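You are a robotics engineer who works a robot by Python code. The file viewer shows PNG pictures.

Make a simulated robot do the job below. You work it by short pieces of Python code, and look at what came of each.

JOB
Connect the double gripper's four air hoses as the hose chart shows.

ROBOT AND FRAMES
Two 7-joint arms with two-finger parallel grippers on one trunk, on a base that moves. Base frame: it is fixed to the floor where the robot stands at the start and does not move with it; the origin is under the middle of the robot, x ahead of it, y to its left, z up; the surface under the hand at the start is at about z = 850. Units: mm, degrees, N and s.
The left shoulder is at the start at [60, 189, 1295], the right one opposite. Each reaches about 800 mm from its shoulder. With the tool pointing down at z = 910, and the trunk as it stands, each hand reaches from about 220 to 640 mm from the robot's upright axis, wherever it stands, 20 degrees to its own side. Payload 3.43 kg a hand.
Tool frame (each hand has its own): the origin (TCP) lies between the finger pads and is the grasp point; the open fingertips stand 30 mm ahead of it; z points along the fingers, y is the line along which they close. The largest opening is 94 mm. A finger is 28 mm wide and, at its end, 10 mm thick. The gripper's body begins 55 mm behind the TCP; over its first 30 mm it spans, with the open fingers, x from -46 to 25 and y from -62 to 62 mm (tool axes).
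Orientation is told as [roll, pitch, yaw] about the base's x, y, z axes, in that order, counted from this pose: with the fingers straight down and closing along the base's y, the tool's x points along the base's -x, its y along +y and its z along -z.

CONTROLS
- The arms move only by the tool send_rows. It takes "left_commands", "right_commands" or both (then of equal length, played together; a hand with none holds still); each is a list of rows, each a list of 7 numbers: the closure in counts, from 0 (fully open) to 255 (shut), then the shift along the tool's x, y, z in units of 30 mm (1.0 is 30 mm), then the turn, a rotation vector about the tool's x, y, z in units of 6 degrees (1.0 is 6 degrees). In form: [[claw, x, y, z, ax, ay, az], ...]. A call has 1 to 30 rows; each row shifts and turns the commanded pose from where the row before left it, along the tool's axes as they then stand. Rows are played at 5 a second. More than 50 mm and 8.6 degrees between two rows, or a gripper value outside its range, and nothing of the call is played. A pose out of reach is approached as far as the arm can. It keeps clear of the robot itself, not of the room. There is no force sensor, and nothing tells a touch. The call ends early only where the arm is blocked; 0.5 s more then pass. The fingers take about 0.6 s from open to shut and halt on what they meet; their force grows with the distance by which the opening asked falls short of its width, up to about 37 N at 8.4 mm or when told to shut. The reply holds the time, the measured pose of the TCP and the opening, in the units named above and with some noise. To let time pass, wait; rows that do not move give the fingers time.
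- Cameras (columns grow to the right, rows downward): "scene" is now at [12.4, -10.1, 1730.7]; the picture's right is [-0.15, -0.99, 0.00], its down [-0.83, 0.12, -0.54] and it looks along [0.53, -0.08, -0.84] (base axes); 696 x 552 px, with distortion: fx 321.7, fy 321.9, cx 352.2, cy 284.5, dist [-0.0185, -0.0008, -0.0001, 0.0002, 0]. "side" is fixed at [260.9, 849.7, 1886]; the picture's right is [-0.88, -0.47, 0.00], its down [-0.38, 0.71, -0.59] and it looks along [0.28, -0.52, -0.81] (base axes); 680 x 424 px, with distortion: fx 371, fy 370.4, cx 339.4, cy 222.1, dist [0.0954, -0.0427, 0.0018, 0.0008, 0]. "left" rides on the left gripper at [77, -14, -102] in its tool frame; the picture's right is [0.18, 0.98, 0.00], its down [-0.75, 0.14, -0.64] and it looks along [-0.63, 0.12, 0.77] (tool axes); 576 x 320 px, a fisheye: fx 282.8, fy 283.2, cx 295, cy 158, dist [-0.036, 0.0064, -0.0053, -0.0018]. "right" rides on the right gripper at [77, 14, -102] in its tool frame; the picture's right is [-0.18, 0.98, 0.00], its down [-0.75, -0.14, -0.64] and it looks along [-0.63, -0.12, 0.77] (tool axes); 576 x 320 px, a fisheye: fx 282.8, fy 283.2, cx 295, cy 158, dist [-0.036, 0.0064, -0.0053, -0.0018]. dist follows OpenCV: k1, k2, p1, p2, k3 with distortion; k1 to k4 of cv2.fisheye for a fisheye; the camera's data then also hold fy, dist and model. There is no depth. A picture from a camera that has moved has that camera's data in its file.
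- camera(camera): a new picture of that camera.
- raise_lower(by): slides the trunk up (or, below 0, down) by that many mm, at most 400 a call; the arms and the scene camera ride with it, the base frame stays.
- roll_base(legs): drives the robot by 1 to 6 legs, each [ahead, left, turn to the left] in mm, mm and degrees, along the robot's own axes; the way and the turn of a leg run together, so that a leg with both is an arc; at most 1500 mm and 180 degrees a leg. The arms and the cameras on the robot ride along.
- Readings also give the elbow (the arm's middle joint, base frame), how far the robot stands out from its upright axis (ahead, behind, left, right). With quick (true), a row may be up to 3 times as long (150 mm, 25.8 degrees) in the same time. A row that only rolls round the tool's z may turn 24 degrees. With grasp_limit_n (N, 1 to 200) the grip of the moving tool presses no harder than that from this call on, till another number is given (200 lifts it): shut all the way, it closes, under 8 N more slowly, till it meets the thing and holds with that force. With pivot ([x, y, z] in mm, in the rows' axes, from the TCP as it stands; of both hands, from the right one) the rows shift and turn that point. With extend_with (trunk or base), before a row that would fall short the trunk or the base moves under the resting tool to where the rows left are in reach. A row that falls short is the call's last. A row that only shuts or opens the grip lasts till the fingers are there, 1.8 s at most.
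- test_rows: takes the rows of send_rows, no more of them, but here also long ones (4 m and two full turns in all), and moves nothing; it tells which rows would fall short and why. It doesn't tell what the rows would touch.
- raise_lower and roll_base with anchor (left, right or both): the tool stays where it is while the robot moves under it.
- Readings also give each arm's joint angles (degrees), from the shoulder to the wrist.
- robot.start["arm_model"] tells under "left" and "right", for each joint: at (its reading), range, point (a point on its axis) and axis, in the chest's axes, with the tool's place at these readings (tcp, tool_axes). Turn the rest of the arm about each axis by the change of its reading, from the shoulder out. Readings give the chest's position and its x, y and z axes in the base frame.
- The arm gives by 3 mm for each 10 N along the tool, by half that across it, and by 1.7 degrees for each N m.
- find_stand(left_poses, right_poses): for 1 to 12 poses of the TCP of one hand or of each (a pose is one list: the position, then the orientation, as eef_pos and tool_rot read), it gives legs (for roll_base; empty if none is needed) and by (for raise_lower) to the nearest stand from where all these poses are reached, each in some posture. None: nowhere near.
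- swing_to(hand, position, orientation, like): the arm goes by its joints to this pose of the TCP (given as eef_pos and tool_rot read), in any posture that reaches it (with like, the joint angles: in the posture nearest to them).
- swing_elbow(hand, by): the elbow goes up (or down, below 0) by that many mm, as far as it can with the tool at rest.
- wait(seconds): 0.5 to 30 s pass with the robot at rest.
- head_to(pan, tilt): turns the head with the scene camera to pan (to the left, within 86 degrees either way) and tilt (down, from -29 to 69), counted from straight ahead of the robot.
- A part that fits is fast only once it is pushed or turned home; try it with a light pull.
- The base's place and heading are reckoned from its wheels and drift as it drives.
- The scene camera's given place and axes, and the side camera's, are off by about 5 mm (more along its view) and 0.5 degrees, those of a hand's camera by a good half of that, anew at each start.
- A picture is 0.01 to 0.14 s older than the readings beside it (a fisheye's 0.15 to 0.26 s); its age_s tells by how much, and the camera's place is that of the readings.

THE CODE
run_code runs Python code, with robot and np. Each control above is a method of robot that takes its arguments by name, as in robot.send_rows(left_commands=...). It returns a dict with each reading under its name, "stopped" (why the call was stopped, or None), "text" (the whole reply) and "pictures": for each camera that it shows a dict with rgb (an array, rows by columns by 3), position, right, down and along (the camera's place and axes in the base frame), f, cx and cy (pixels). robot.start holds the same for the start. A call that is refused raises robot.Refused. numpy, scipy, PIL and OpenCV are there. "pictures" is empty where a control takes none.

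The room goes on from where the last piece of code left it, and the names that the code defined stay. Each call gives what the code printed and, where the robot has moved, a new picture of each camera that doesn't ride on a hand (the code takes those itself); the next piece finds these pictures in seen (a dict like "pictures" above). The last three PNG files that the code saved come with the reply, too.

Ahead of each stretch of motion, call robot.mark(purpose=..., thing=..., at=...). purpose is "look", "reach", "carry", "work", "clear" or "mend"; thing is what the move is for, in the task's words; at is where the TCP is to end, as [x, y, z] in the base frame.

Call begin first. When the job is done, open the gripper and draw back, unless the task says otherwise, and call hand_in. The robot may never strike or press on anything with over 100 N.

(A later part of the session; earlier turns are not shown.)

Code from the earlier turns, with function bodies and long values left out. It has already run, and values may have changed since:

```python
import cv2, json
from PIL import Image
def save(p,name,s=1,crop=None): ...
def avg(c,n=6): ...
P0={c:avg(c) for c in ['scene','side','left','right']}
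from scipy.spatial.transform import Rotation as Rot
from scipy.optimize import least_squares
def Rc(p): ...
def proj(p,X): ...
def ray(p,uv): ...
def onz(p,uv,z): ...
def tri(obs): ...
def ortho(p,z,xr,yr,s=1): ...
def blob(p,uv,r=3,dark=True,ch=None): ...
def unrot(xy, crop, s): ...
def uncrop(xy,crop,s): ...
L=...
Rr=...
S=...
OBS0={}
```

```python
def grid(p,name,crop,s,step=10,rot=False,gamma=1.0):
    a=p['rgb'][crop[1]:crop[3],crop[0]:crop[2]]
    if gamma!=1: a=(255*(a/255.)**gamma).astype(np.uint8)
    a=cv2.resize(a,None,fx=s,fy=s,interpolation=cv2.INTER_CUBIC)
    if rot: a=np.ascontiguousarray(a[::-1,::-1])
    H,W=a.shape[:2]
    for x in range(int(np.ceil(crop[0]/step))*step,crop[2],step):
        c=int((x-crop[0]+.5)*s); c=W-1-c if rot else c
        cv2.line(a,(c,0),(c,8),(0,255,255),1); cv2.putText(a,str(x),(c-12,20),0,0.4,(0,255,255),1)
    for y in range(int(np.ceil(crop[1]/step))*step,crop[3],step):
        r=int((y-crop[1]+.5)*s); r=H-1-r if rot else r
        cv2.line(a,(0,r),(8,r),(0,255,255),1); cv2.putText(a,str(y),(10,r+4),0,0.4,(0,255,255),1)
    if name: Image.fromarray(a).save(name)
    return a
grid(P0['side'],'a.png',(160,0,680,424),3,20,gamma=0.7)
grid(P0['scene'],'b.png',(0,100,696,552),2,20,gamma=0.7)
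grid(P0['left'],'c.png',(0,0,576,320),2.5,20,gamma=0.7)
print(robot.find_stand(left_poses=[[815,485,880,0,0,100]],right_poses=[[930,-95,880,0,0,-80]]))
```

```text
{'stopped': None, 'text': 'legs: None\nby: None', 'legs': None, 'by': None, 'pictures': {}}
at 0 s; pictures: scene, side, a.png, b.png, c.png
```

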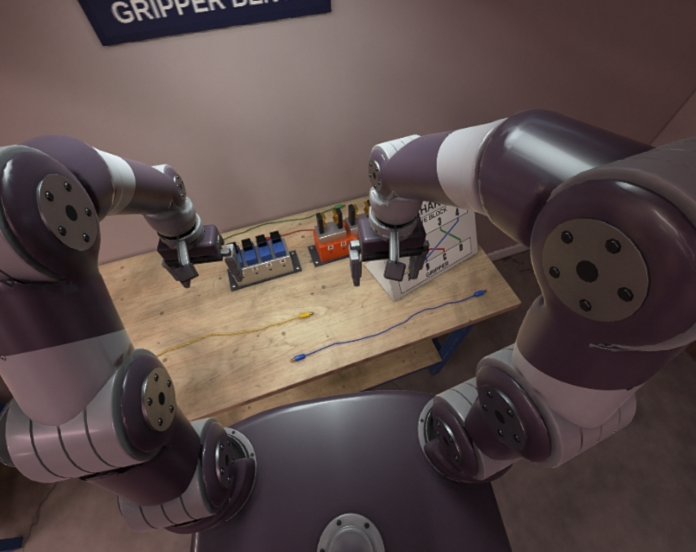

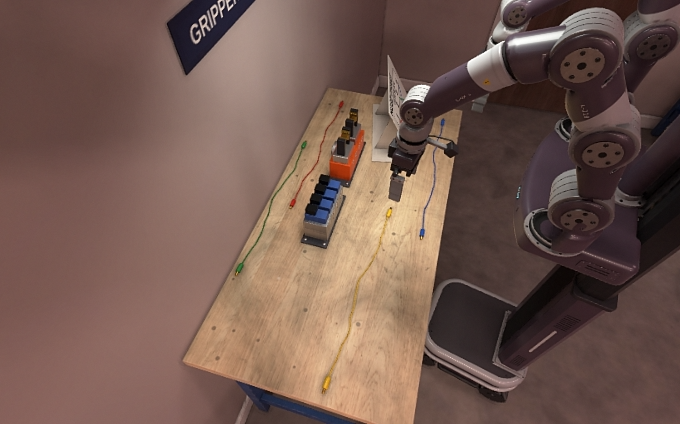

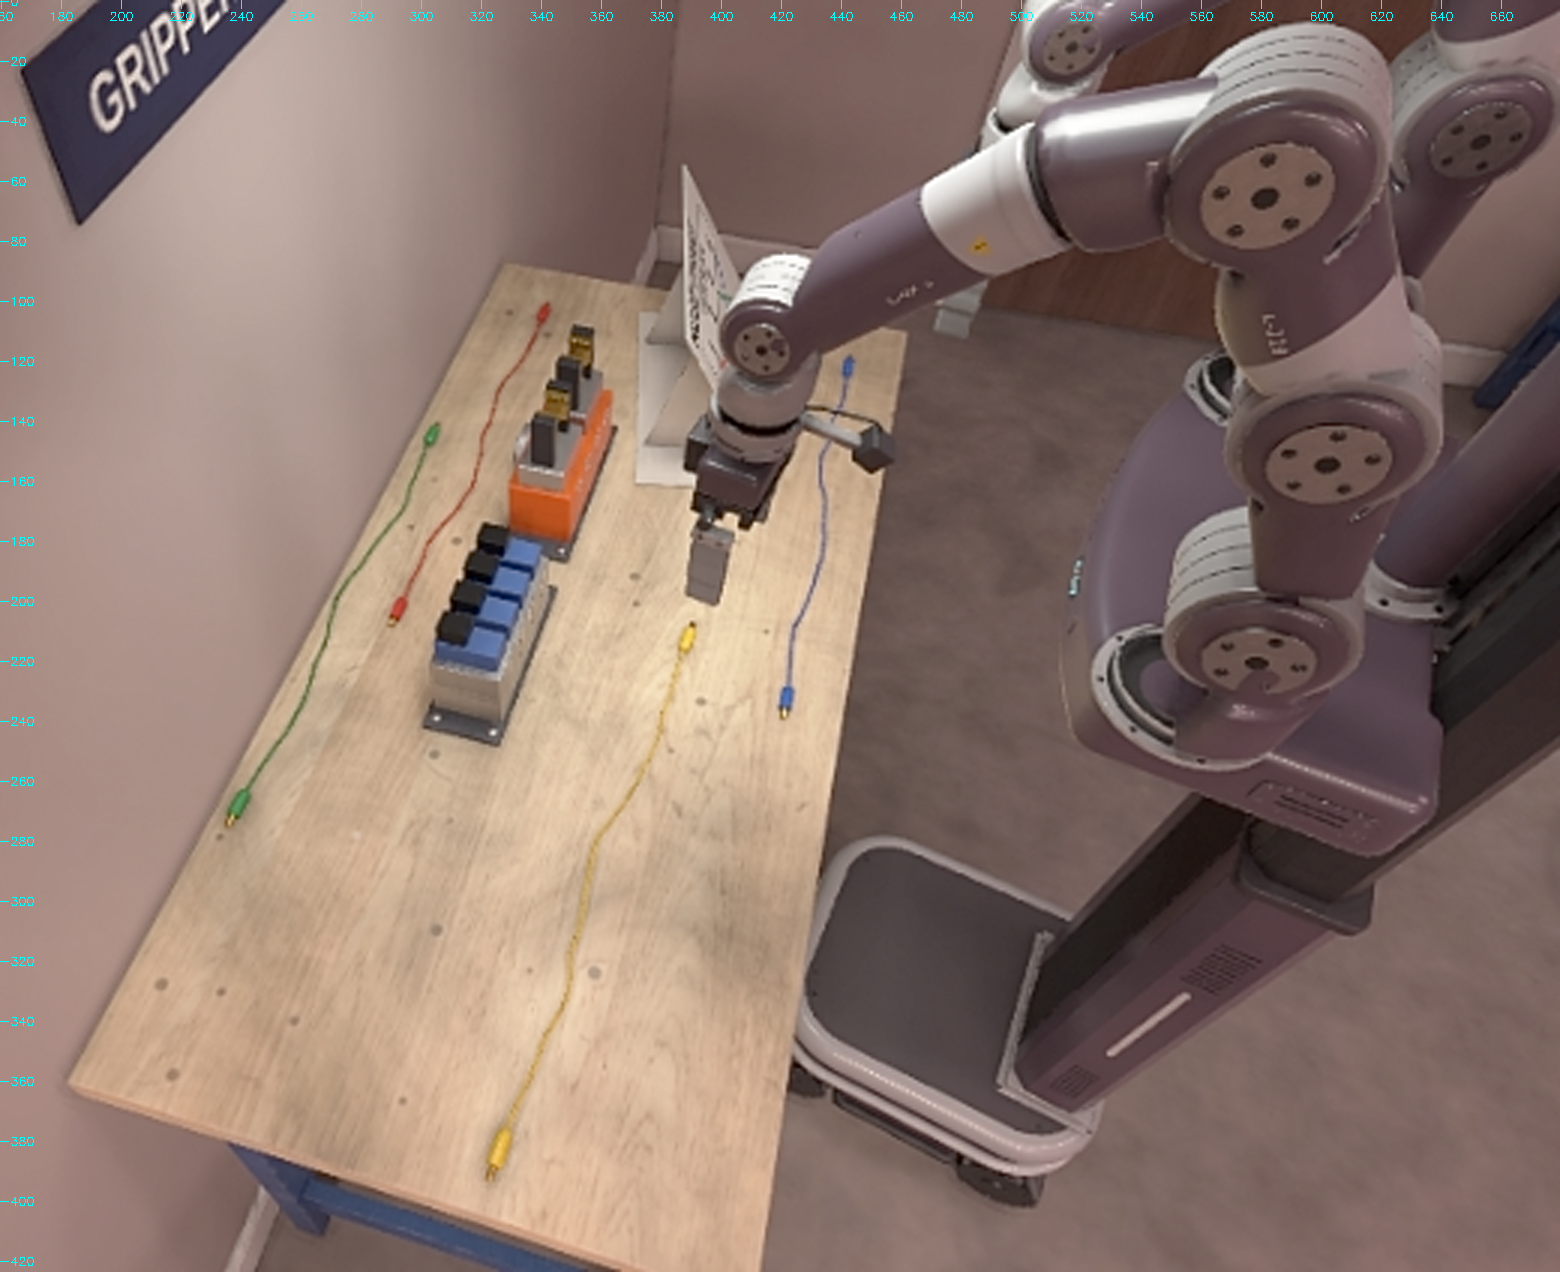

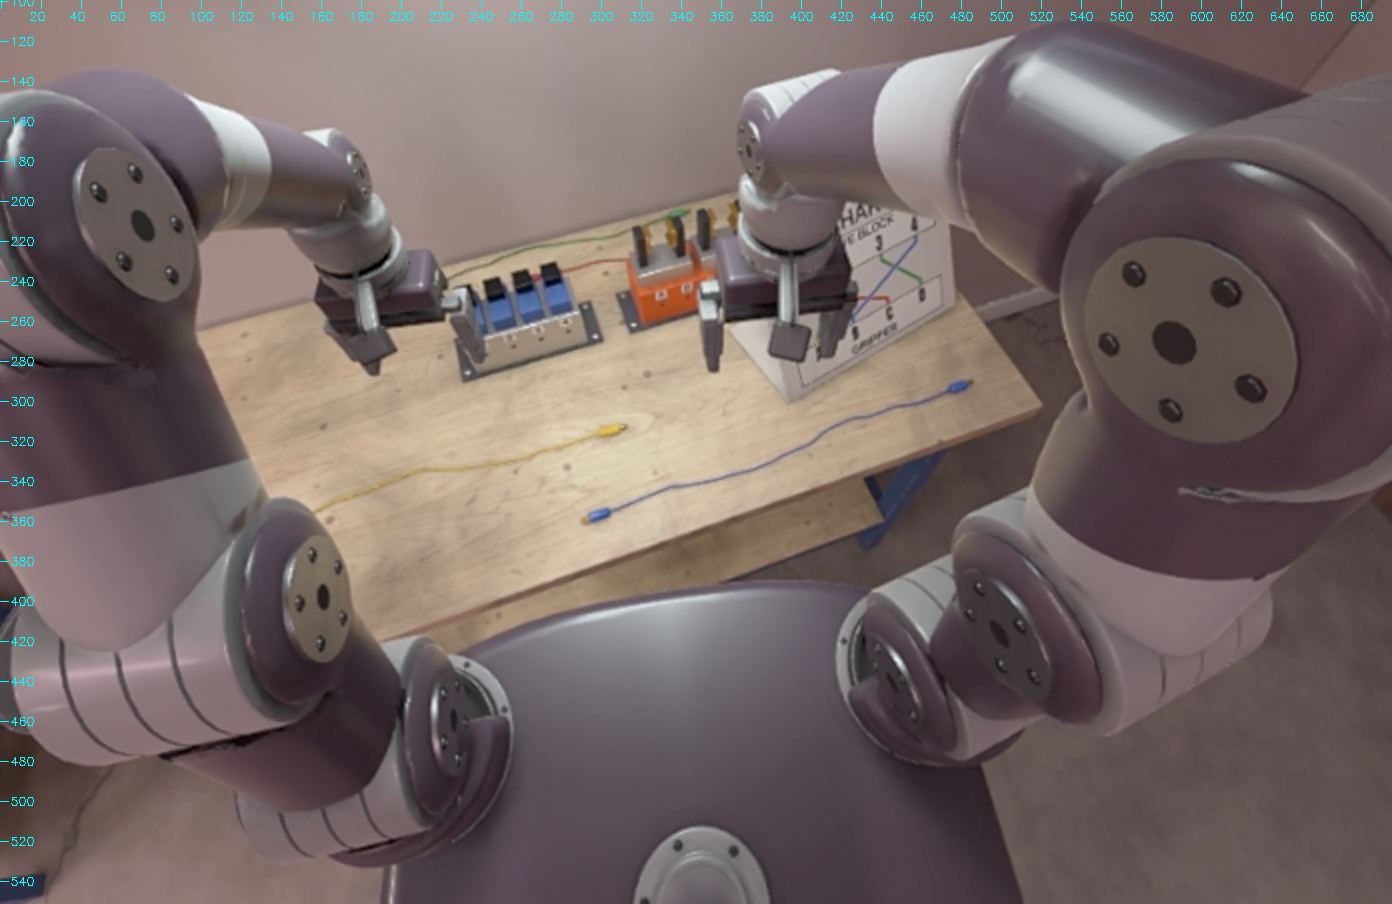

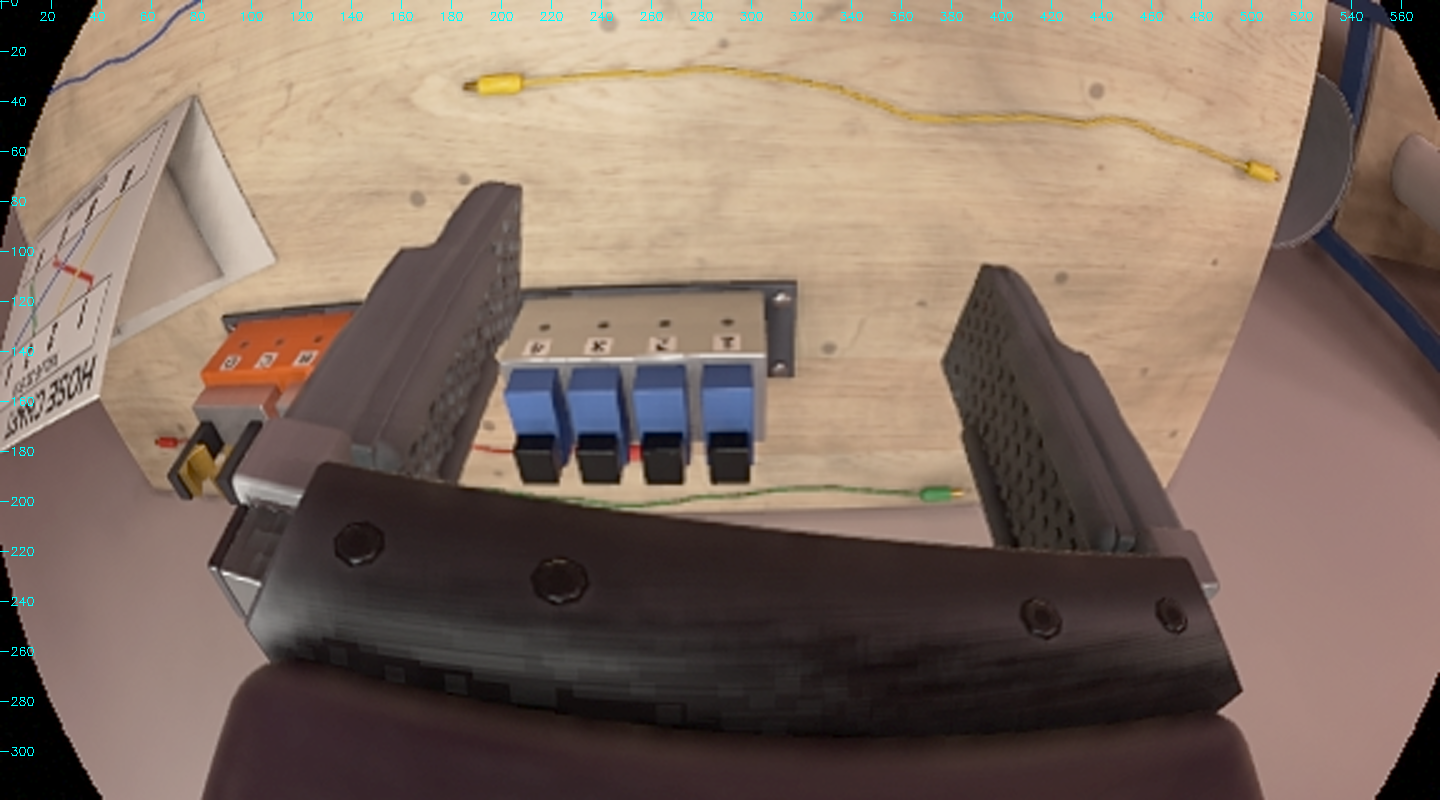

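```python
TH=np.radians(10.6)
def B(X): X=np.array(X,float); return np.array([X[0]*np.cos(TH)+X[1]*np.sin(TH),-X[0]*np.sin(TH)+X[1]*np.cos(TH),X[2]])
def W(X): X=np.array(X,float); return np.array([X[0]*np.cos(TH)-X[1]*np.sin(TH),X[0]*np.sin(TH)+X[1]*np.cos(TH),X[2]])
np.set_printoptions(suppress=True,precision=1,linewidth=160)
sd=lambda x,y:uncrop((x,y),(160,0),3)
sc=lambda x,y:uncrop((x,y),(0,100),2)
lf=lambda x,y:uncrop((x,y),(0,0),2.5)
print('table corners',[B(onz(P0['side'],sd(*q),849)) for q in [(68,1080),(503,263),(908,331),(760,1270)]],B(onz(P0['scene'],sc(1041,405),849)),B(onz(P0['scene'],sc(380,636),849)))
print('wall floor',[B(onz(P0['side'],sd(*q),0)) for q in [(278,1205),(245,1270),(657,260)]],[B(onz(P0['scene'],sc(*q),0)) for q in [(990,322),(1050,305)]])
print('wall skirt top',[B(onz(P0['side'],sd(*q),80)) for q in [(258,1195),(225,1265),(655,228)]])
print('sign corner',[(B(x[0]),x[1]) for x in [tri([(P0['side'],sd(79,225)),(P0['scene'],(103,46))])]])
print('leg feet',B(onz(P0['scene'],sc(868,549),0)),B(onz(P0['side'],sd(322,1235),0)))
for z in (150,200,250,300): print('shelf corner',z,B(onz(P0['scene'],sc(882,520),z)),B(onz(P0['scene'],sc(720,580),z)))
for z in (150,200,250,300): print('base front',z,onz(P0['side'],sd(810,960),z),onz(P0['side'],sd(870,840),z),onz(P0['side'],sd(1040,1150),z),onz(P0['side'],sd(1000,1085),z))
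x=tri([(P0['side'],sd(688,343)),(P0['left'],lf(100,397))]);print('chart top left',B(x[0]),x[1])
x=tri([(P0['side'],sd(684,166)),(P0['scene'],sc(948,170))]);print('chart top right?',B(x[0]),x[1])
print('chart base',[B(onz(P0['left'],lf(*q),850)) for q in [(194,96),(276,260),(222,276)]],[B(onz(P0['side'],sd(*q),850)) for q in [(637,484),(640,313),(645,441),(645,341)]],B(onz(P0['scene'],sc(955,305),850)))
for nm,o in {'valve top front left':[('side',sd(499,677)),('left',lf(766,355))],'blue1 top front left':[('side',sd(497,655)),('left',lf(753,392))],'coil1 top front left':[('side',sd(466,629)),('left',lf(752,447))],'coil1 top back left':[('side',sd(437,625)),('left',lf(752,482))],
  'orange top front left':[('side',uncrop((558,378),(210,70),4)),('right',unrot((566,338),(60,70),4))],
  'alu top front left':[('side',uncrop((551,350),(210,70),4)),('right',unrot((556,278),(60,70),4))],
  'jaw1 top front':[('side',uncrop((538,279),(210,70),4)),('scene',uncrop((466,183),(200,170),4))],
  }.items():
    x=tri([(P0[c],uv) for c,uv in o]);print(nm,B(x[0]),x[1])
for nm,q in {'y':[(403,655),(484,63)],'b':[(350,90),(478,-488)],'r':[(808,183),(920,-398)],'g':[(813,485),(930,-95)]}.items(): print(nm,[B([a,b,857]) for a,b in q])
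for k in '1234ABCD': print(k,B(tri(OBS0[k])[0]))
```

```text
table corners [array([904.4, 622.9, 849. ]), array([ 928.2, -665. ,  849. ]), array([ 311.4, -678. ,  849. ]), array([288.4, 586.9, 849. ])] [ 305.1 -675.6  849. ] [292.1 334.9 849. ]
wall floor [array([902.4, 558. ,   0. ]), array([910.8, 649.5,   0. ]), array([  938.5, -1996. ,     0. ])] [array([  917.8, -1340.4,    -0. ]), array([  913.1, -1576.7,     0. ])]
wall skirt top [array([915.4, 564.2,  80. ]), array([919.5, 657.8,  80. ]), array([  957.6, -2019.7,    80. ])]
sign corner [(array([ 910.3,  225.3, 1446.8]), [array([0.3, 1.3]), array([ 0.3, -1.3])])]
leg feet [ 361.7 -603.     0. ] [821.5 575.6   0. ]
shelf corner 150 [ 386.5 -619.1  150. ] [ 380.6 -179.5  150. ]
shelf corner 200 [ 374.6 -599.9  200. ] [ 368.9 -174.2  200. ]
shelf corner 250 [ 362.7 -580.7  250. ] [ 357.1 -168.9  250. ]
shelf corner 300 [ 350.8 -561.5  300. ] [ 345.4 -163.6  300. ]
base front 150 [201.8  37.2 150. ] [ 184.  -215.1  150. ] [-177.3  147.   150. ] [-106.7   84.7  150. ]
base front 200 [203.5  60.6 200. ] [ 186.2 -184.4  200. ] [-164.7  167.2  200. ] [-96.1 106.7 200. ]
base front 250 [205.2  84.  250. ] [ 188.4 -153.8  250. ] [-152.1  187.4  250. ] [-85.5 128.7 250. ]
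base front 300 [206.9 107.4 300. ] [ 190.6 -123.1  300. ] [-139.5  207.7  300. ] [-75.  150.8 300. ]
chart top left [ 562.4 -257.9 1089.6] [array([ 1.1, -1.6]), array([ 1.2, -0.2])]
chart top right? [ 653.7 -642.7 1051.1] [array([1. , 2.7]), array([ 0.5, -2.2])]
chart base [array([ 441. , -311.5,  850. ]), array([ 607.2, -268.6,  850. ]), array([ 616.7, -344.7,  850. ])] [array([ 607.5, -259.4,  850. ]), array([ 693.7, -607. ,  850. ]), array([ 617.8, -341.7,  850. ]), array([ 670.4, -546.2,  850. ])] [ 523.9 -650.5  850. ]
valve top front left [653.3 154.1 939.7] [array([0.7, 1.2]), array([-0.4,  0.6])]
blue1 top front left [659.5 145.5 969.5] [array([0.1, 0.3]), array([-0.1,  0.1])]
coil1 top front left [690.  144.  990.3] [array([1. , 2.1]), array([-0.7,  1. ])]
coil1 top back left [722.7 144.8 989.7] [array([0.5, 1.2]), array([-0.4,  0.6])]
orange top front left [ 662.4 -130.9  933.4] [array([0.6, 1.1]), array([-0.2,  0.8])]
alu top front left [ 672.7 -134.   966.8] [array([0. , 0.1]), array([-0.,  0.])]
jaw1 top front [ 685.6 -134.1 1044. ] [array([0., 0.]), array([ 0., -0.])]
y [array([516.6, 569.7, 857. ]), array([487.3, -27.1, 857. ])]
b [array([360.6,  24.1, 857. ]), array([ 380.1, -567.6,  857. ])]
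r [array([827.9,  31.2, 857. ]), array([ 831.1, -560.4,  857. ])]
g [array([888.3, 327.2, 857. ]), array([ 896.7, -264.5,  857. ])]
1 [655.  128.4 896.3]
2 [654.   83.7 898.2]
3 [651.2  40.  902.6]
4 [651.2  -3.8 903.9]
A [ 659.1 -163.   896.9]
B [ 654.7 -206.1  904.5]
C [ 656.7 -251.   904.4]
D [ 657.  -294.4  905.1]
at 0 s; pictures: none, as the robot has not moved
```

```python
R0=np.diag([-1.,1,-1])
def rpy2R(o): return Rot.from_euler('xyz',o,degrees=True).as_matrix()@R0
def R2rpy(R): return Rot.from_matrix(R@R0.T).as_euler('xyz',degrees=True)
def pose(r,h): return np.array(r[h+'_eef_pos'],float),rpy2R(r[h+'_tool_rot'])
def drawbox(a,p,crop,s,T,lo,hi,col=(0,255,0)):
    c=np.array([[x,y,z] for x in (lo[0],hi[0]) for y in (lo[1],hi[1]) for z in (lo[2],hi[2])])
    uv=(proj(p,c@T[1].T+T[0])-crop[:2]+.5)*s
    for i in range(8):
        for j in (1,2,4):
            if not i&j: cv2.line(a,tuple(uv[i].astype(int)),tuple(uv[i|j].astype(int)),col,1)
crop=(370,90,480,215);a=grid(P0['side'],None,crop,8,gamma=.6);T=pose(robot.start,'left')
drawbox(a,P0['side'],crop,8,T,(-46,-62,-85),(25,62,-55));drawbox(a,P0['side'],crop,8,T,(-14,47,-30),(14,57,30),(255,0,0));drawbox(a,P0['side'],crop,8,T,(76,-15,-103),(78,-13,-101),(255,255,0))
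Image.fromarray(a).save('a.png')
crop=(335,150,445,300);a=grid(P0['scene'],None,crop,7,gamma=.6);T=pose(robot.start,'right')
drawbox(a,P0['scene'],crop,7,T,(-46,-62,-85),(25,62,-55));drawbox(a,P0['scene'],crop,7,T,(-14,47,-30),(14,57,30),(255,0,0));drawbox(a,P0['scene'],crop,7,T,(76,13,-103),(78,15,-101),(255,255,0))
Image.fromarray(a).save('b.png')
crop=(130,60,480,260);a=grid(P0['left'],None,crop,4,gamma=.6);T=pose(robot.start,'left')
drawbox(a,P0['left'],crop,4,T,(-14,47,0),(14,57,30),(255,0,0));drawbox(a,P0['left'],crop,4,T,(-14,-57,0),(14,-47,30),(255,0,0))
Image.fromarray(a).save('c.png')
```

```text
at 0 s; pictures: a.png, b.png, c.png
```

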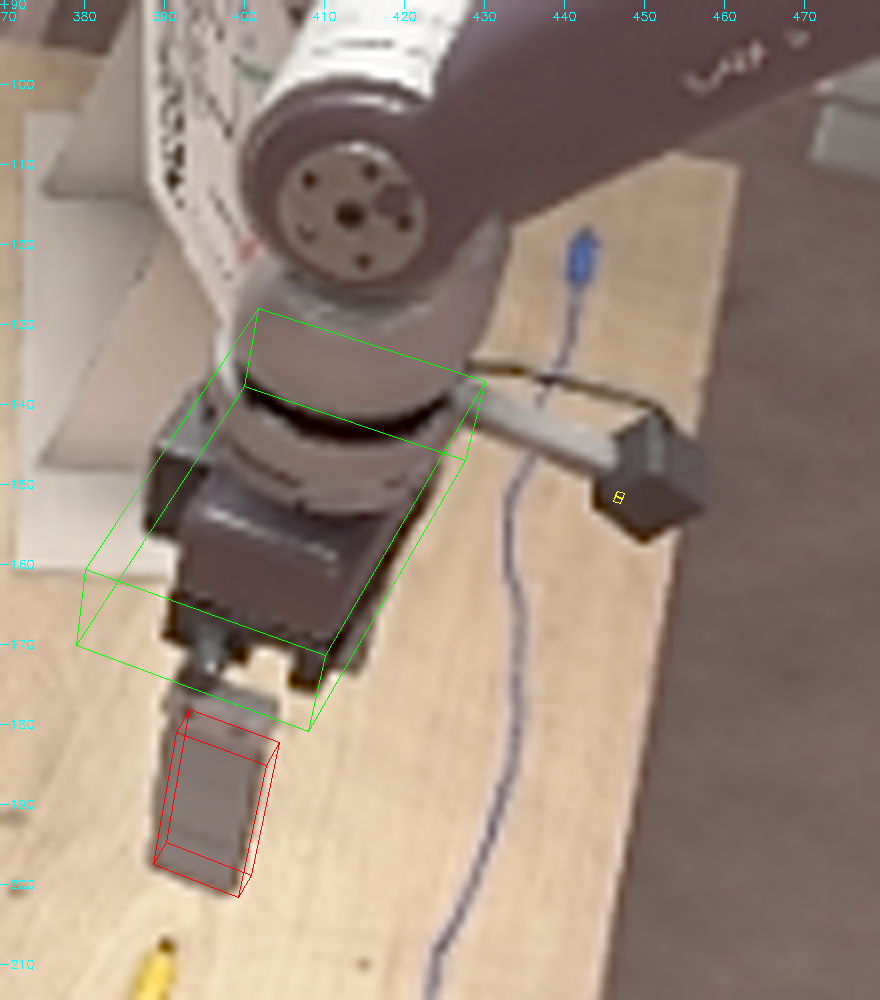

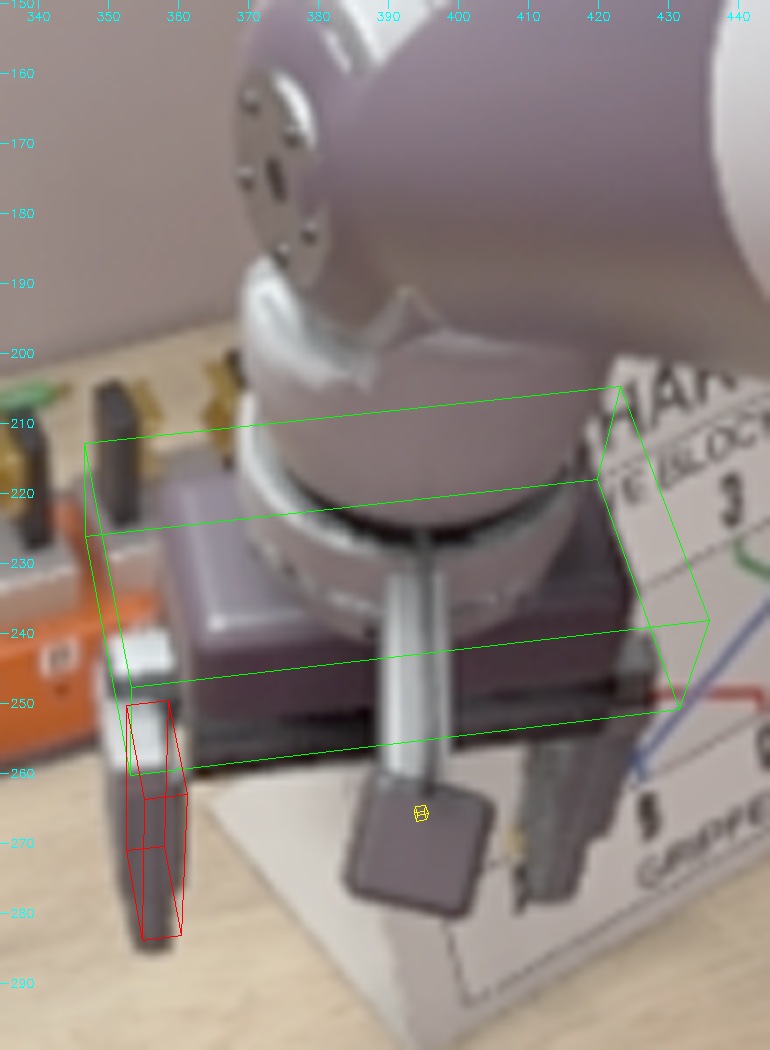

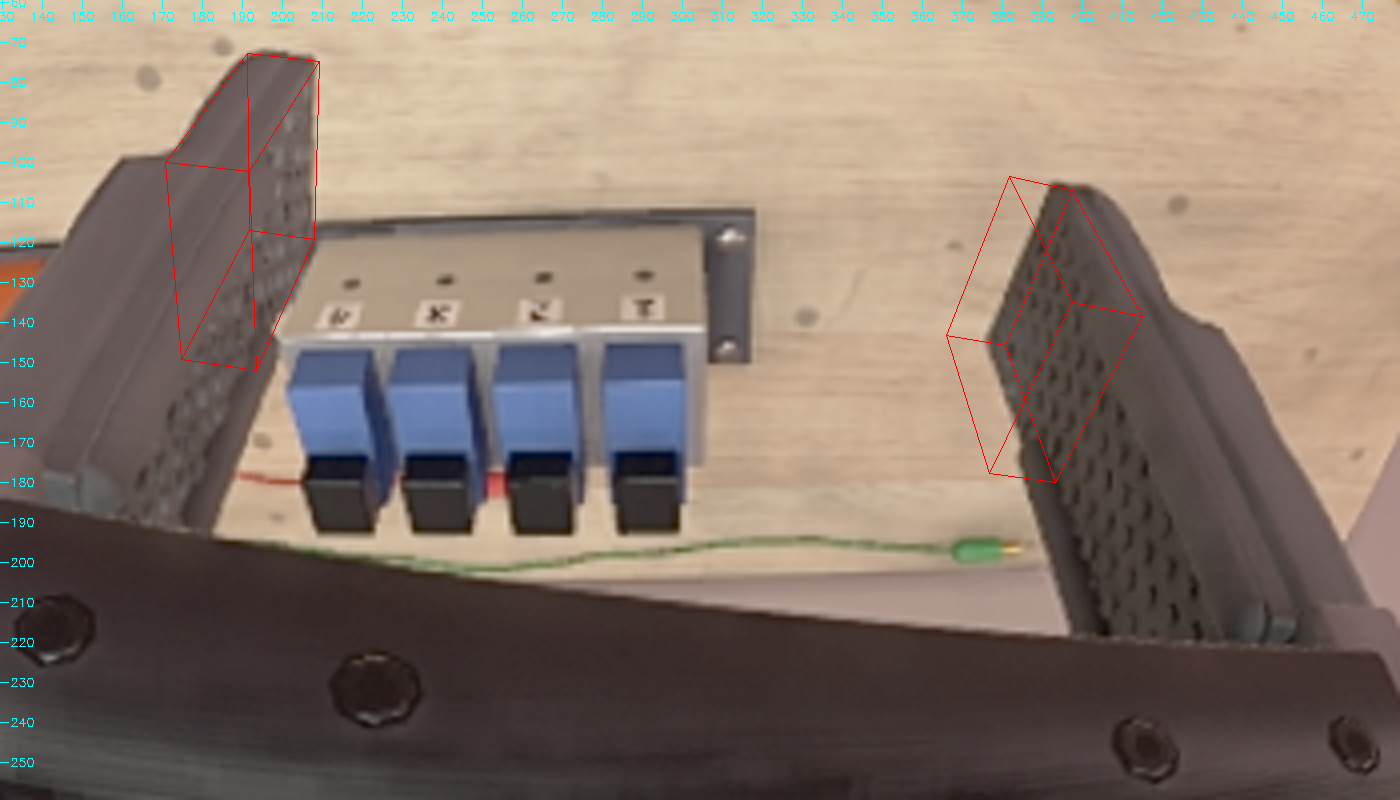

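```python
TH=np.radians(11.0)
RB=Rot.from_euler('z',TH).as_matrix()
AM=robot.start['arm_model']
def fk(h,q,allp=False):
    m=AM[h];R=np.eye(3);t=np.zeros(3);pts=[]
    for i in range(7):
        p=np.array(m['point'][i]);a=np.array(m['axis'][i]);pts.append(R@p+t)
        Ri=Rot.from_rotvec(a/np.linalg.norm(a)*np.radians(q[i]-m['at'][i])).as_matrix()
        t=R@(p-Ri@p)+t;R=R@Ri
    P=R@np.array(m['tcp'])+t;Rt=R@np.array(m['tool_axes']).T
    return (P,Rt,pts) if allp else (P,Rt)
def ik(h,T,stand,q0=None,margin=2):
    # T in world, stand=(x,y,heading,chest z)
    Rs=Rot.from_euler('z',stand[2],degrees=True).as_matrix();P=Rs.T@(T[0]-np.array([stand[0],stand[1],stand[3]]));R=Rs.T@T[1]
    rg=np.array(AM[h]['range']);lo=rg[:,0]+margin;hi=rg[:,1]-margin
    q0=np.clip(np.array(AM[h]['at'] if q0 is None else q0,float),lo+.1,hi-.1)
    def f(q):
        p,r=fk(h,q);return np.r_[p-P,Rot.from_matrix(r@R.T).as_rotvec()*300,0.002*(q-q0)]
    s=least_squares(f,q0,bounds=(lo,hi));return s.x,np.linalg.norm(s.fun[:6])
# tool pose (world) from a point G on the plug axis (bench coords), tip heading az (deg, bench), pitch th, roll about the plug axis, G at tool z=gz
def toolR(az,th,roll=0,el=0):
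    return RB@Rot.from_euler('z',az,degrees=True).as_matrix()@Rot.from_euler('y',-el,degrees=True).as_matrix()@Rot.from_euler('x',roll,degrees=True).as_matrix()@Rot.from_euler('y',-th,degrees=True).as_matrix()@R0
def toolT(G,az,th,roll=0,gz=24.5,el=0):
    R=toolR(az,th,roll,el);return W(G)-R[:,2]*gz,R
print(toolR(0,10)[:,2]*100,toolR(0,0,-30)[:,2]*100)
for st in [(90,0),(100,-20)]:
  s=(*W([st[0],st[1],0])[:2],11,1294)
  for nm,h,T in [('yL','left',toolT([520,566,857],90,10)),('yR','right',toolT([487,-30,857],-90,10)),('bL','left',toolT([361,21,857],90,10)),('bR','right',toolT([377,-570,857],-90,10)),
   ('2','left',toolT([642,80,902],0,10)),('A','right',toolT([642,-167,902],0,10)),('4','left',toolT([642,-8,902],0,10)),('B','right',toolT([642,-210,902],0,10)),
   ('hiL','left',toolT([500,300,1100],45,10)),('hiR','right',toolT([420,-300,1100],-45,10))]:
    q,e=ik(h,T,s);print(st,nm,q,round(e,1))
```

```text
[ 17.    3.3 -98.5] [  9.5 -49.1 -86.6]
(90, 0) yL [ 42.3  82.3   7.   55.2 -15.1  29.6  60.5] 0.0
(90, 0) yR [-30.5  75.   -0.4  96.4 148.3 -16.5 -28.5] 0.0
(90, 0) bL [-44.4  63.   18.7 107.1  76.8  -7.3  58.1] 0.0
(90, 0) bR [ 56.2  59.   35.8  66.7 -29.   11.6  61.8] 0.0
(90, 0) 2 [-13.5  66.9  13.1  72.   -7.3  18.5  20.2] 0.0
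(90, 0) A [-2.8 67.4  9.2 78.7 -1.9 14.8  4.6] 0.0
(90, 0) 4 [-23.4  72.5   8.9  64.5  -9.2  25.3  31.5] 0.0
(90, 0) B [ 2.7 67.2  9.5 78.5  1.7 14.8 -4.3] 0.0
(90, 0) hiL [ 14.5  16.   24.3 110.9 -14.3  20.9  43.6] 0.0
(90, 0) hiR [ 18.8   1.9  32.8 123.5 -19.2  13.6  44.5] 0.0
(100, -20) yL [ 44.7  84.2   5.3  53.3 -14.   30.9  56.9] 0.0
(100, -20) yR [-33.7  74.8   0.1  95.6 150.8 -17.2 -27.8] 0.0
(100, -20) bL [-42.8  54.1  35.1 100.7  67.9  -7.9  65.6] 0.0
(100, -20) bR [ 55.8  51.2  49.6  61.6 -31.4  10.9  64.8] 0.0
(100, -20) 2 [-11.3  64.4  15.3  75.2  -7.2  15.5  18.1] 0.0
(100, -20) A [-5.4 66.  10.4 80.6 -4.2 13.2  9.4] 0.0
(100, -20) 4 [-21.7  68.8  11.9  68.9 -10.   21.5  30.8] 0.0
(100, -20) B [ 0.1 65.6 10.7 81.   0.  12.7 -0.2] 0.0
(100, -20) hiL [ 18.3  15.7  24.  112.  -13.3  19.9  38.9] 0.0
(100, -20) hiR [ 15.1  -3.5  38.1 123.7 -21.   14.1  50. ] 0.0
at 0 s; pictures: none, as the robot has not moved
```

```python
from scipy.interpolate import PchipInterpolator
from scipy.spatial.transform import Slerp
HANDS=('left','right')
last=robot.start
cmd={h:pose(robot.start,h) for h in HANDS}; claw={'left':0,'right':0}
def cl(op): return float(np.clip(255*(1-op/94.),0,255))
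def show(r):
    print('t',r['time_s'],'stopped:',r['stopped'],'base',r['robot x, y, heading'],'chest z',r['chest position'][2])
    for h in HANDS:
        P,R=pose(r,h);print(' ',h,'B',B(P),'rot',r[h+'_tool_rot'],'open',r[h+'_opening'],'err',B(P)-B(cmd[h][0]),np.degrees(Rot.from_matrix(R@cmd[h][1].T).as_rotvec())@RB,'q',r[h+'_joint angles'])
def plan(way,v=45,w=8,ease=True,start=None):
    # way: {hand:[(T,opening or None),...]}, equal lengths
    hs=list(way);n=len(way[hs[0]]);st=start or cmd
    pts={h:[st[h]]+[x[0] for x in way[h]] for h in hs}
    cs={h:[claw[h]] for h in hs}
    for h in hs:
        for x in way[h]: cs[h].append(cs[h][-1] if x[1] is None else cl(x[1]))
    d=[max(max(np.linalg.norm(pts[h][i+1][0]-pts[h][i][0])/v,np.degrees(Rot.from_matrix(pts[h][i].__getitem__(1).T@pts[h][i+1][1]).magnitude())/w,1e-3) for h in hs) for i in range(n)]
    s=np.r_[0,np.cumsum(d)]
    fp={h:PchipInterpolator(s,np.array([p[0] for p in pts[h]])) for h in hs}
    fr={h:Slerp(s,Rot.from_matrix(np.array([p[1] for p in pts[h]]))) for h in hs}
    N=max(1,int(np.ceil(s[-1])))
    while True:
        wt=np.ones(N)
        if ease and N>=4: wt[0]=wt[-1]=.45
        if ease and N>=8: wt[1]=wt[-2]=.8;wt[-1]=.3
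        ss=np.minimum(np.cumsum(wt)/wt.sum()*s[-1],s[-1])
        rows={};ok=True;poses={}
        for h in hs:
            P,R=st[h];rows[h]=[];poses[h]=[]
            for t in ss:
                P2=fp[h](t);R2=fr[h](t).as_matrix()
                dp=R.T@(P2-P);dr=np.degrees(Rot.from_matrix(R.T@R2).as_rotvec())
                if np.linalg.norm(dp)>min(49.5,v*1.1) or np.linalg.norm(dr)>min(8.5,w*1.06): ok=False
                rows[h].append([float(round(np.interp(t,s,cs[h]))),*map(float,dp/30),*map(float,dr/6)]);P,R=P2,R2;poses[h].append((P,R))
        if ok: return rows,poses
        N+=1
def test(way,**k):
    rows,_=plan(way,**k)
    if len(next(iter(rows.values())))>30:
        print('long:',len(next(iter(rows.values()))))
    r=robot.test_rows(**{h+'_commands':x[:30] for h,x in rows.items()});print(len(next(iter(rows.values()))),'rows;',r['text'])
def send(rows,poses=None,quiet=False,**k):
    global last
    n=len(next(iter(rows.values())))
    for i in range(0,n,30):
        r=robot.send_rows(**{h+'_commands':x[i:i+30] for h,x in rows.items()},**k);last=r
        for h in rows:
            claw[h]=rows[h][min(n,i+30)-1][0]
            if poses: cmd[h]=poses[h][min(n,i+30)-1]
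        if r['stopped']:
            print('STOPPED',r['text'])
            for h in rows: cmd[h]=pose(r,h)
            break
    if not quiet: show(r)
    return r
def go(way,v=45,w=8,ease=True,**k):
    rows,poses=plan(way,v,w,ease);return send(rows,poses,**k)
def grip(d,n=1,**k):
    return send({h:[[float(round(cl(o))),0,0,0,0,0,0]]*n for h,o in d.items()},**k)
def resync(r):
    global last
    last=r
    for h in HANDS: cmd[h]=pose(r,h)
    show(r)
robot.mark(purpose='reach',thing='yellow hose',at=list(W([520,560,940])))
r=robot.roll_base(legs=[[66,13,10.9]]);print(r['text'])
r=robot.raise_lower(by=-95);resync(r)
P1={c:avg(c) for c in ['scene','side','left','right']}
save(np.rot90(P1['left']['rgb'],2).copy(),'l.png',2.5);save(np.rot90(P1['right']['rgb'],2).copy(),'r.png',2.5)
```

```text
time_s: 1.7
left_eef_pos: [431.4, 311.8, 1212.8]
left_tool_rot: [0.0, 0.1, 10.9]
left_opening: 94.3
left_joint angles: [4.3, 14.2, 9.3, 109.7, 0.0, 46.8, -4.3]
left_elbow: [218.0, 251.2, 1578.9]
right_eef_pos: [411.3, -34.9, 1278.1]
right_tool_rot: [-0.1, 0.2, 10.9]
right_opening: 94.1
right_joint angles: [-14.8, -0.7, 2.0, 123.7, 0.0, 55.1, 14.8]
right_elbow: [191.3, -143.0, 1609.9]
trunk travel left (down, up): [-867.0, 123.0]
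robot x, y, heading: [64.5, 21.2, 10.9]
stands out: [463.0, 256.0, 278.0, 268.0]
chest position: [66.1, 21.0, 1294.7]
chest axes: [[0.9818, 0.1898, -0.002], [-0.1898, 0.9818, -0.0006], [0.0019, 0.001, 1.0]]
head pan, tilt: [-8.5, 57.4]
t 3.4 stopped: None base [64.3, 21.1, 10.9] chest z 1199.0
  left B [ 482.9  223.4 1120.3] rot [0.0, 0.1, 10.9] open 94.3 err [0. 0. 0.] [0. 0. 0.] q [4.3, 14.5, 9.2, 109.5, 0.0, 46.8, -4.3]
  right B [ 395.5 -111.8 1183.5] rot [0.0, 0.1, 10.9] open 94.1 err [0. 0. 0.] [0. 0. 0.] q [-14.7, -0.6, 2.1, 123.5, 0.0, 55.1, 14.7]
at 3 s; pictures: scene, side, l.png, r.png
```

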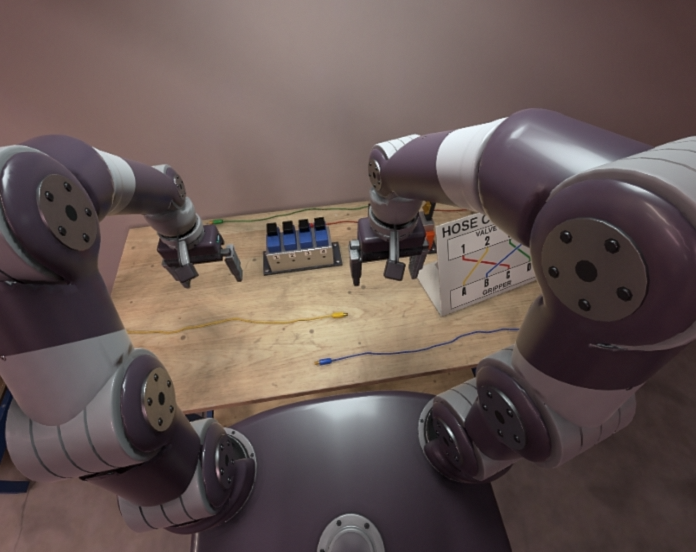

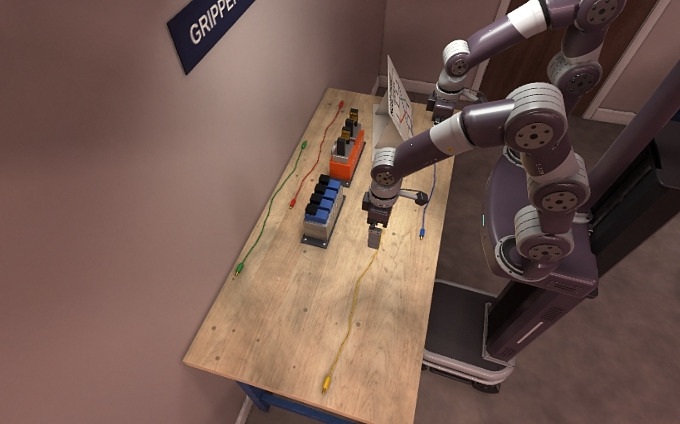

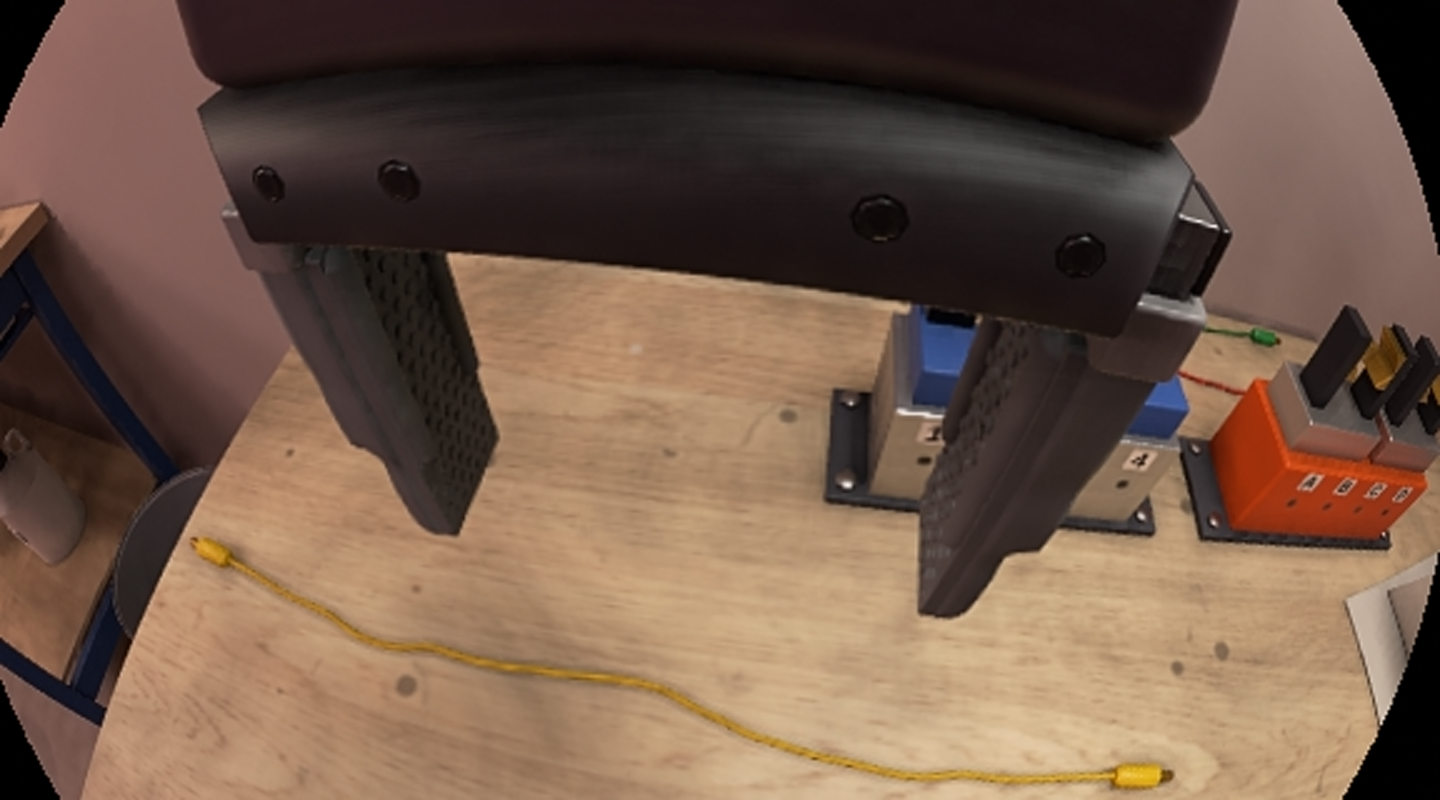

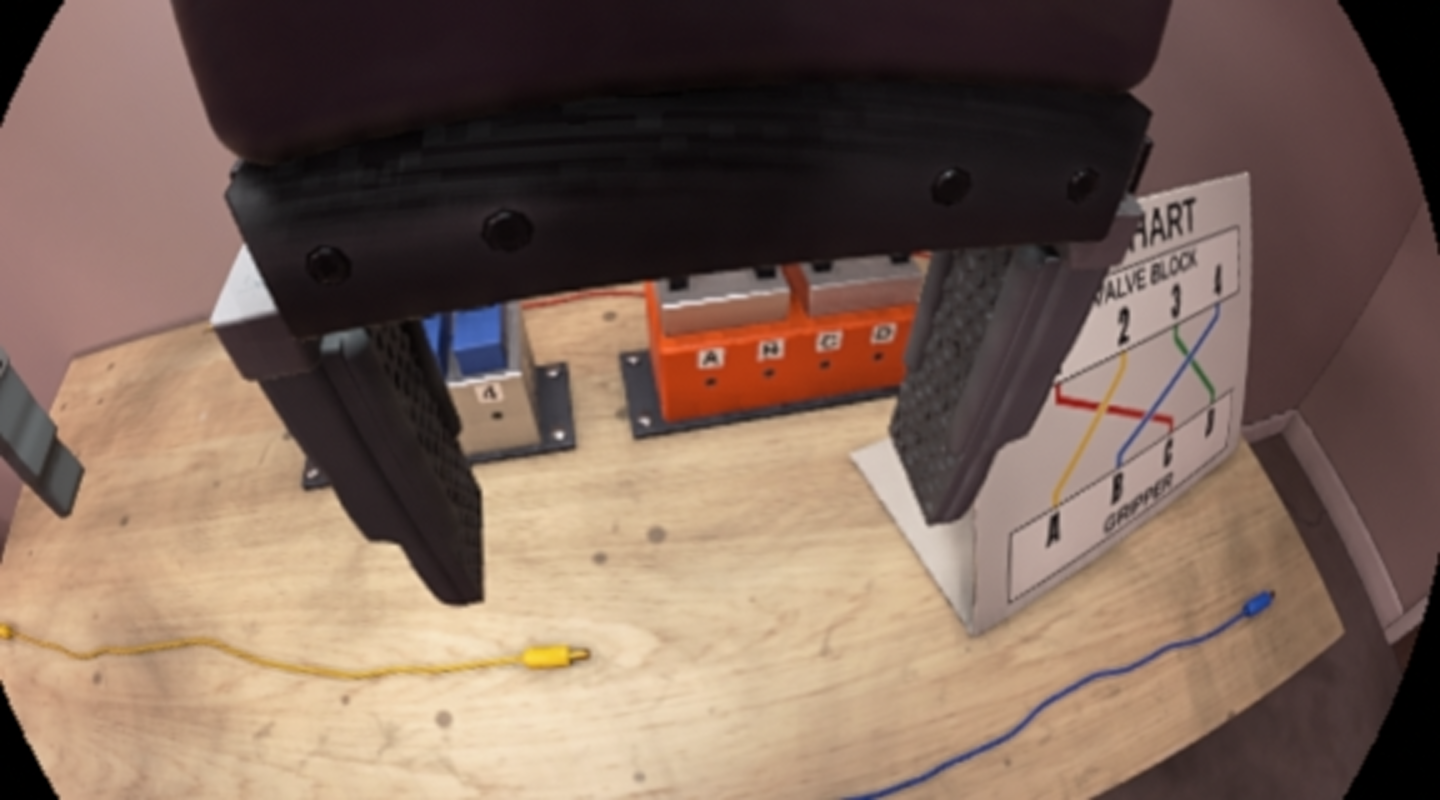

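```python
def patch(p,c,half=(30,45),s=5,z=None,lines=True):
    # top view in bench coords centred on c; up=+u, left=+v
    z=c[2] if z is None else z
    us=c[0]+half[0]-(np.arange(int(2*half[0]*s))+.5)/s; vs=c[1]+half[1]-(np.arange(int(2*half[1]*s))+.5)/s
    U,V=np.meshgrid(us,vs,indexing='ij');X=np.stack([U.ravel(),V.ravel(),np.full(U.size,z)],1)@RB.T
    uv=proj(p,X).reshape(U.shape+(2,)).astype(np.float32)
    im=cv2.remap(p['rgb'],uv[...,0],uv[...,1],cv2.INTER_CUBIC)
    if lines:
        for u in range(int(np.ceil(us[-1]/10))*10,int(us[0])+1,10):
            r=int((c[0]+half[0]-u)*s);cv2.line(im,(0,r),(8,r),(0,255,255),1);cv2.putText(im,str(u),(9,r+4),0,.35,(0,0,0),1)
        for v in range(int(np.ceil(vs[-1]/10))*10,int(vs[0])+1,10):
            r=int((c[1]+half[1]-v)*s);cv2.line(im,(r,0),(r,8),(0,255,255),1);cv2.putText(im,str(v),(r-12,19),0,.35,(0,0,0),1)
        cv2.drawMarker(im,(int(half[1]*s),int(half[0]*s)),(255,255,255),0,14,1)
    return im
def mosaic(rows,name):
    Image.fromarray(np.vstack([np.hstack(r) for r in rows])).save(name)
mosaic([[patch(p,c) for p in ps] for c,ps in [((519,566,857),(P1['left'],P1['side'],P0['left'])),((487,-30,857),(P1['left'],P1['right'],P1['scene'])),((361,21,857),(P1['scene'],P1['side'],P0['right'])),((377,-570,857),(P1['right'],P1['side'],P0['right']))]],'a.png')
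```

```text
at 3 s; pictures: a.png
```

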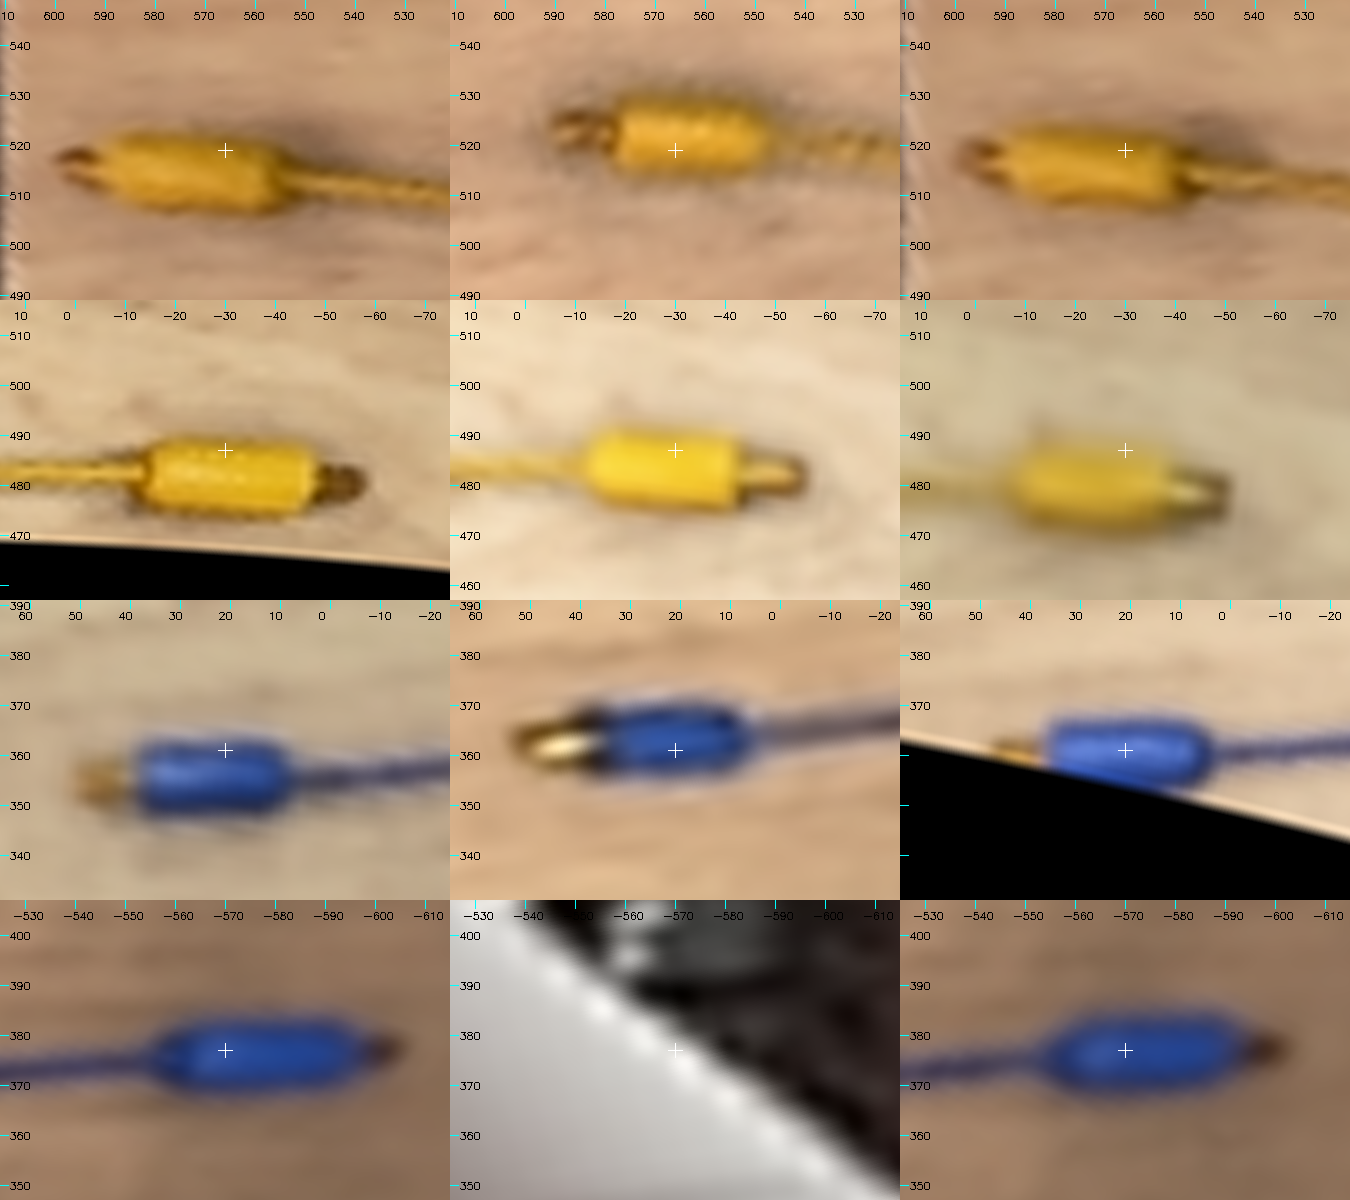

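```python
way={'left':[(toolT([515,500,975],75,8),48),(toolT([515,568,905],85,10),40)],
     'right':[(toolT([470,-45,985],-78,8),48),(toolT([482,-26,905],-92,10),40)]}
test(way)
```

```text
13 rows; every row is in reach
at 3 s; pictures: scene, side
```

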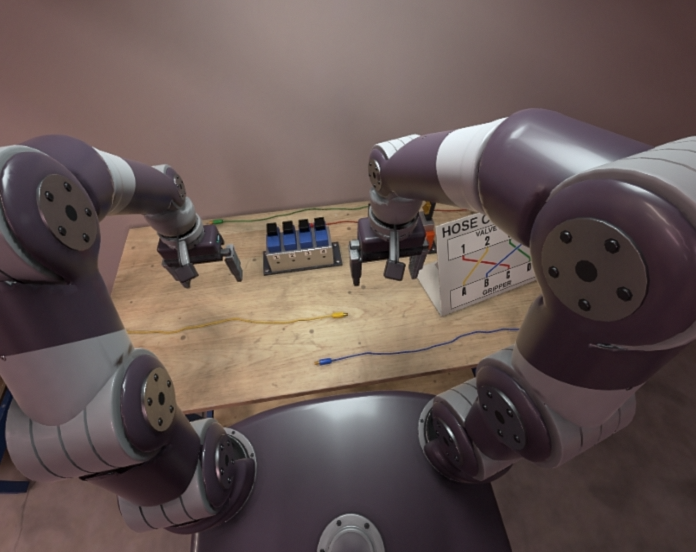

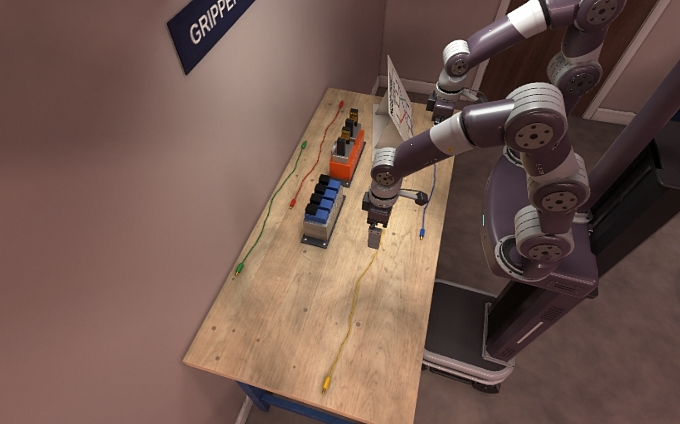

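```python
robot.mark(purpose='reach',thing='yellow hose plugs',at=list(toolT([515,568,857],85,10)[0]))
r=go(way)
def snap(n=4,cams=('left','right')):
    return {c:avg(c,n) for c in cams}
def views(P,s=2.5):
    for c in P:
        if c in HANDS: save(np.rot90(P[c]['rgb'],2).copy(),c+'.png',s)
P2=snap();views(P2)
mosaic([[patch(P2['left'],(515,571,856),s=8),patch(P2['right'],(482,-29,856),s=8)]],'a.png')
for h in HANDS:
    P,R=pose(r,h);print(R.T@(P2[h]['position']-P),(Rc(P2[h])@R*100))
```

```text
t 7.1 stopped: None base [64.3, 21.1, 10.9] chest z 1200.5
  left B [512.4 561.7 927.6] rot [0.0, -10.2, 95.8] open 40.9 err [-2.2 -2.1 -1.5] [ 0.2 -0.  -0.2] q [40.9, 58.3, 10.5, 69.0, -12.1, 35.4, 53.5]
  right B [481.6 -21.8 930.4] rot [0.1, -10.0, -80.8] open 40.9 err [-0.6 -0.   1.3] [-0.  -0.1  0.2] q [-28.8, 42.3, 17.9, 95.7, -17.2, 30.3, 135.9]
[  77.7  -14.9 -101.7] [[ 18.6  98.3  -0.1]
 [-75.4  14.2 -64.1]
 [-63.   12.   76.8]]
[  77.8   16.6 -100.1] [[-18.5  98.3   0.3]
 [-75.3 -14.  -64.3]
 [-63.2 -12.1  76.6]]
at 7 s; pictures: scene, side, left.png, right.png, a.png
```

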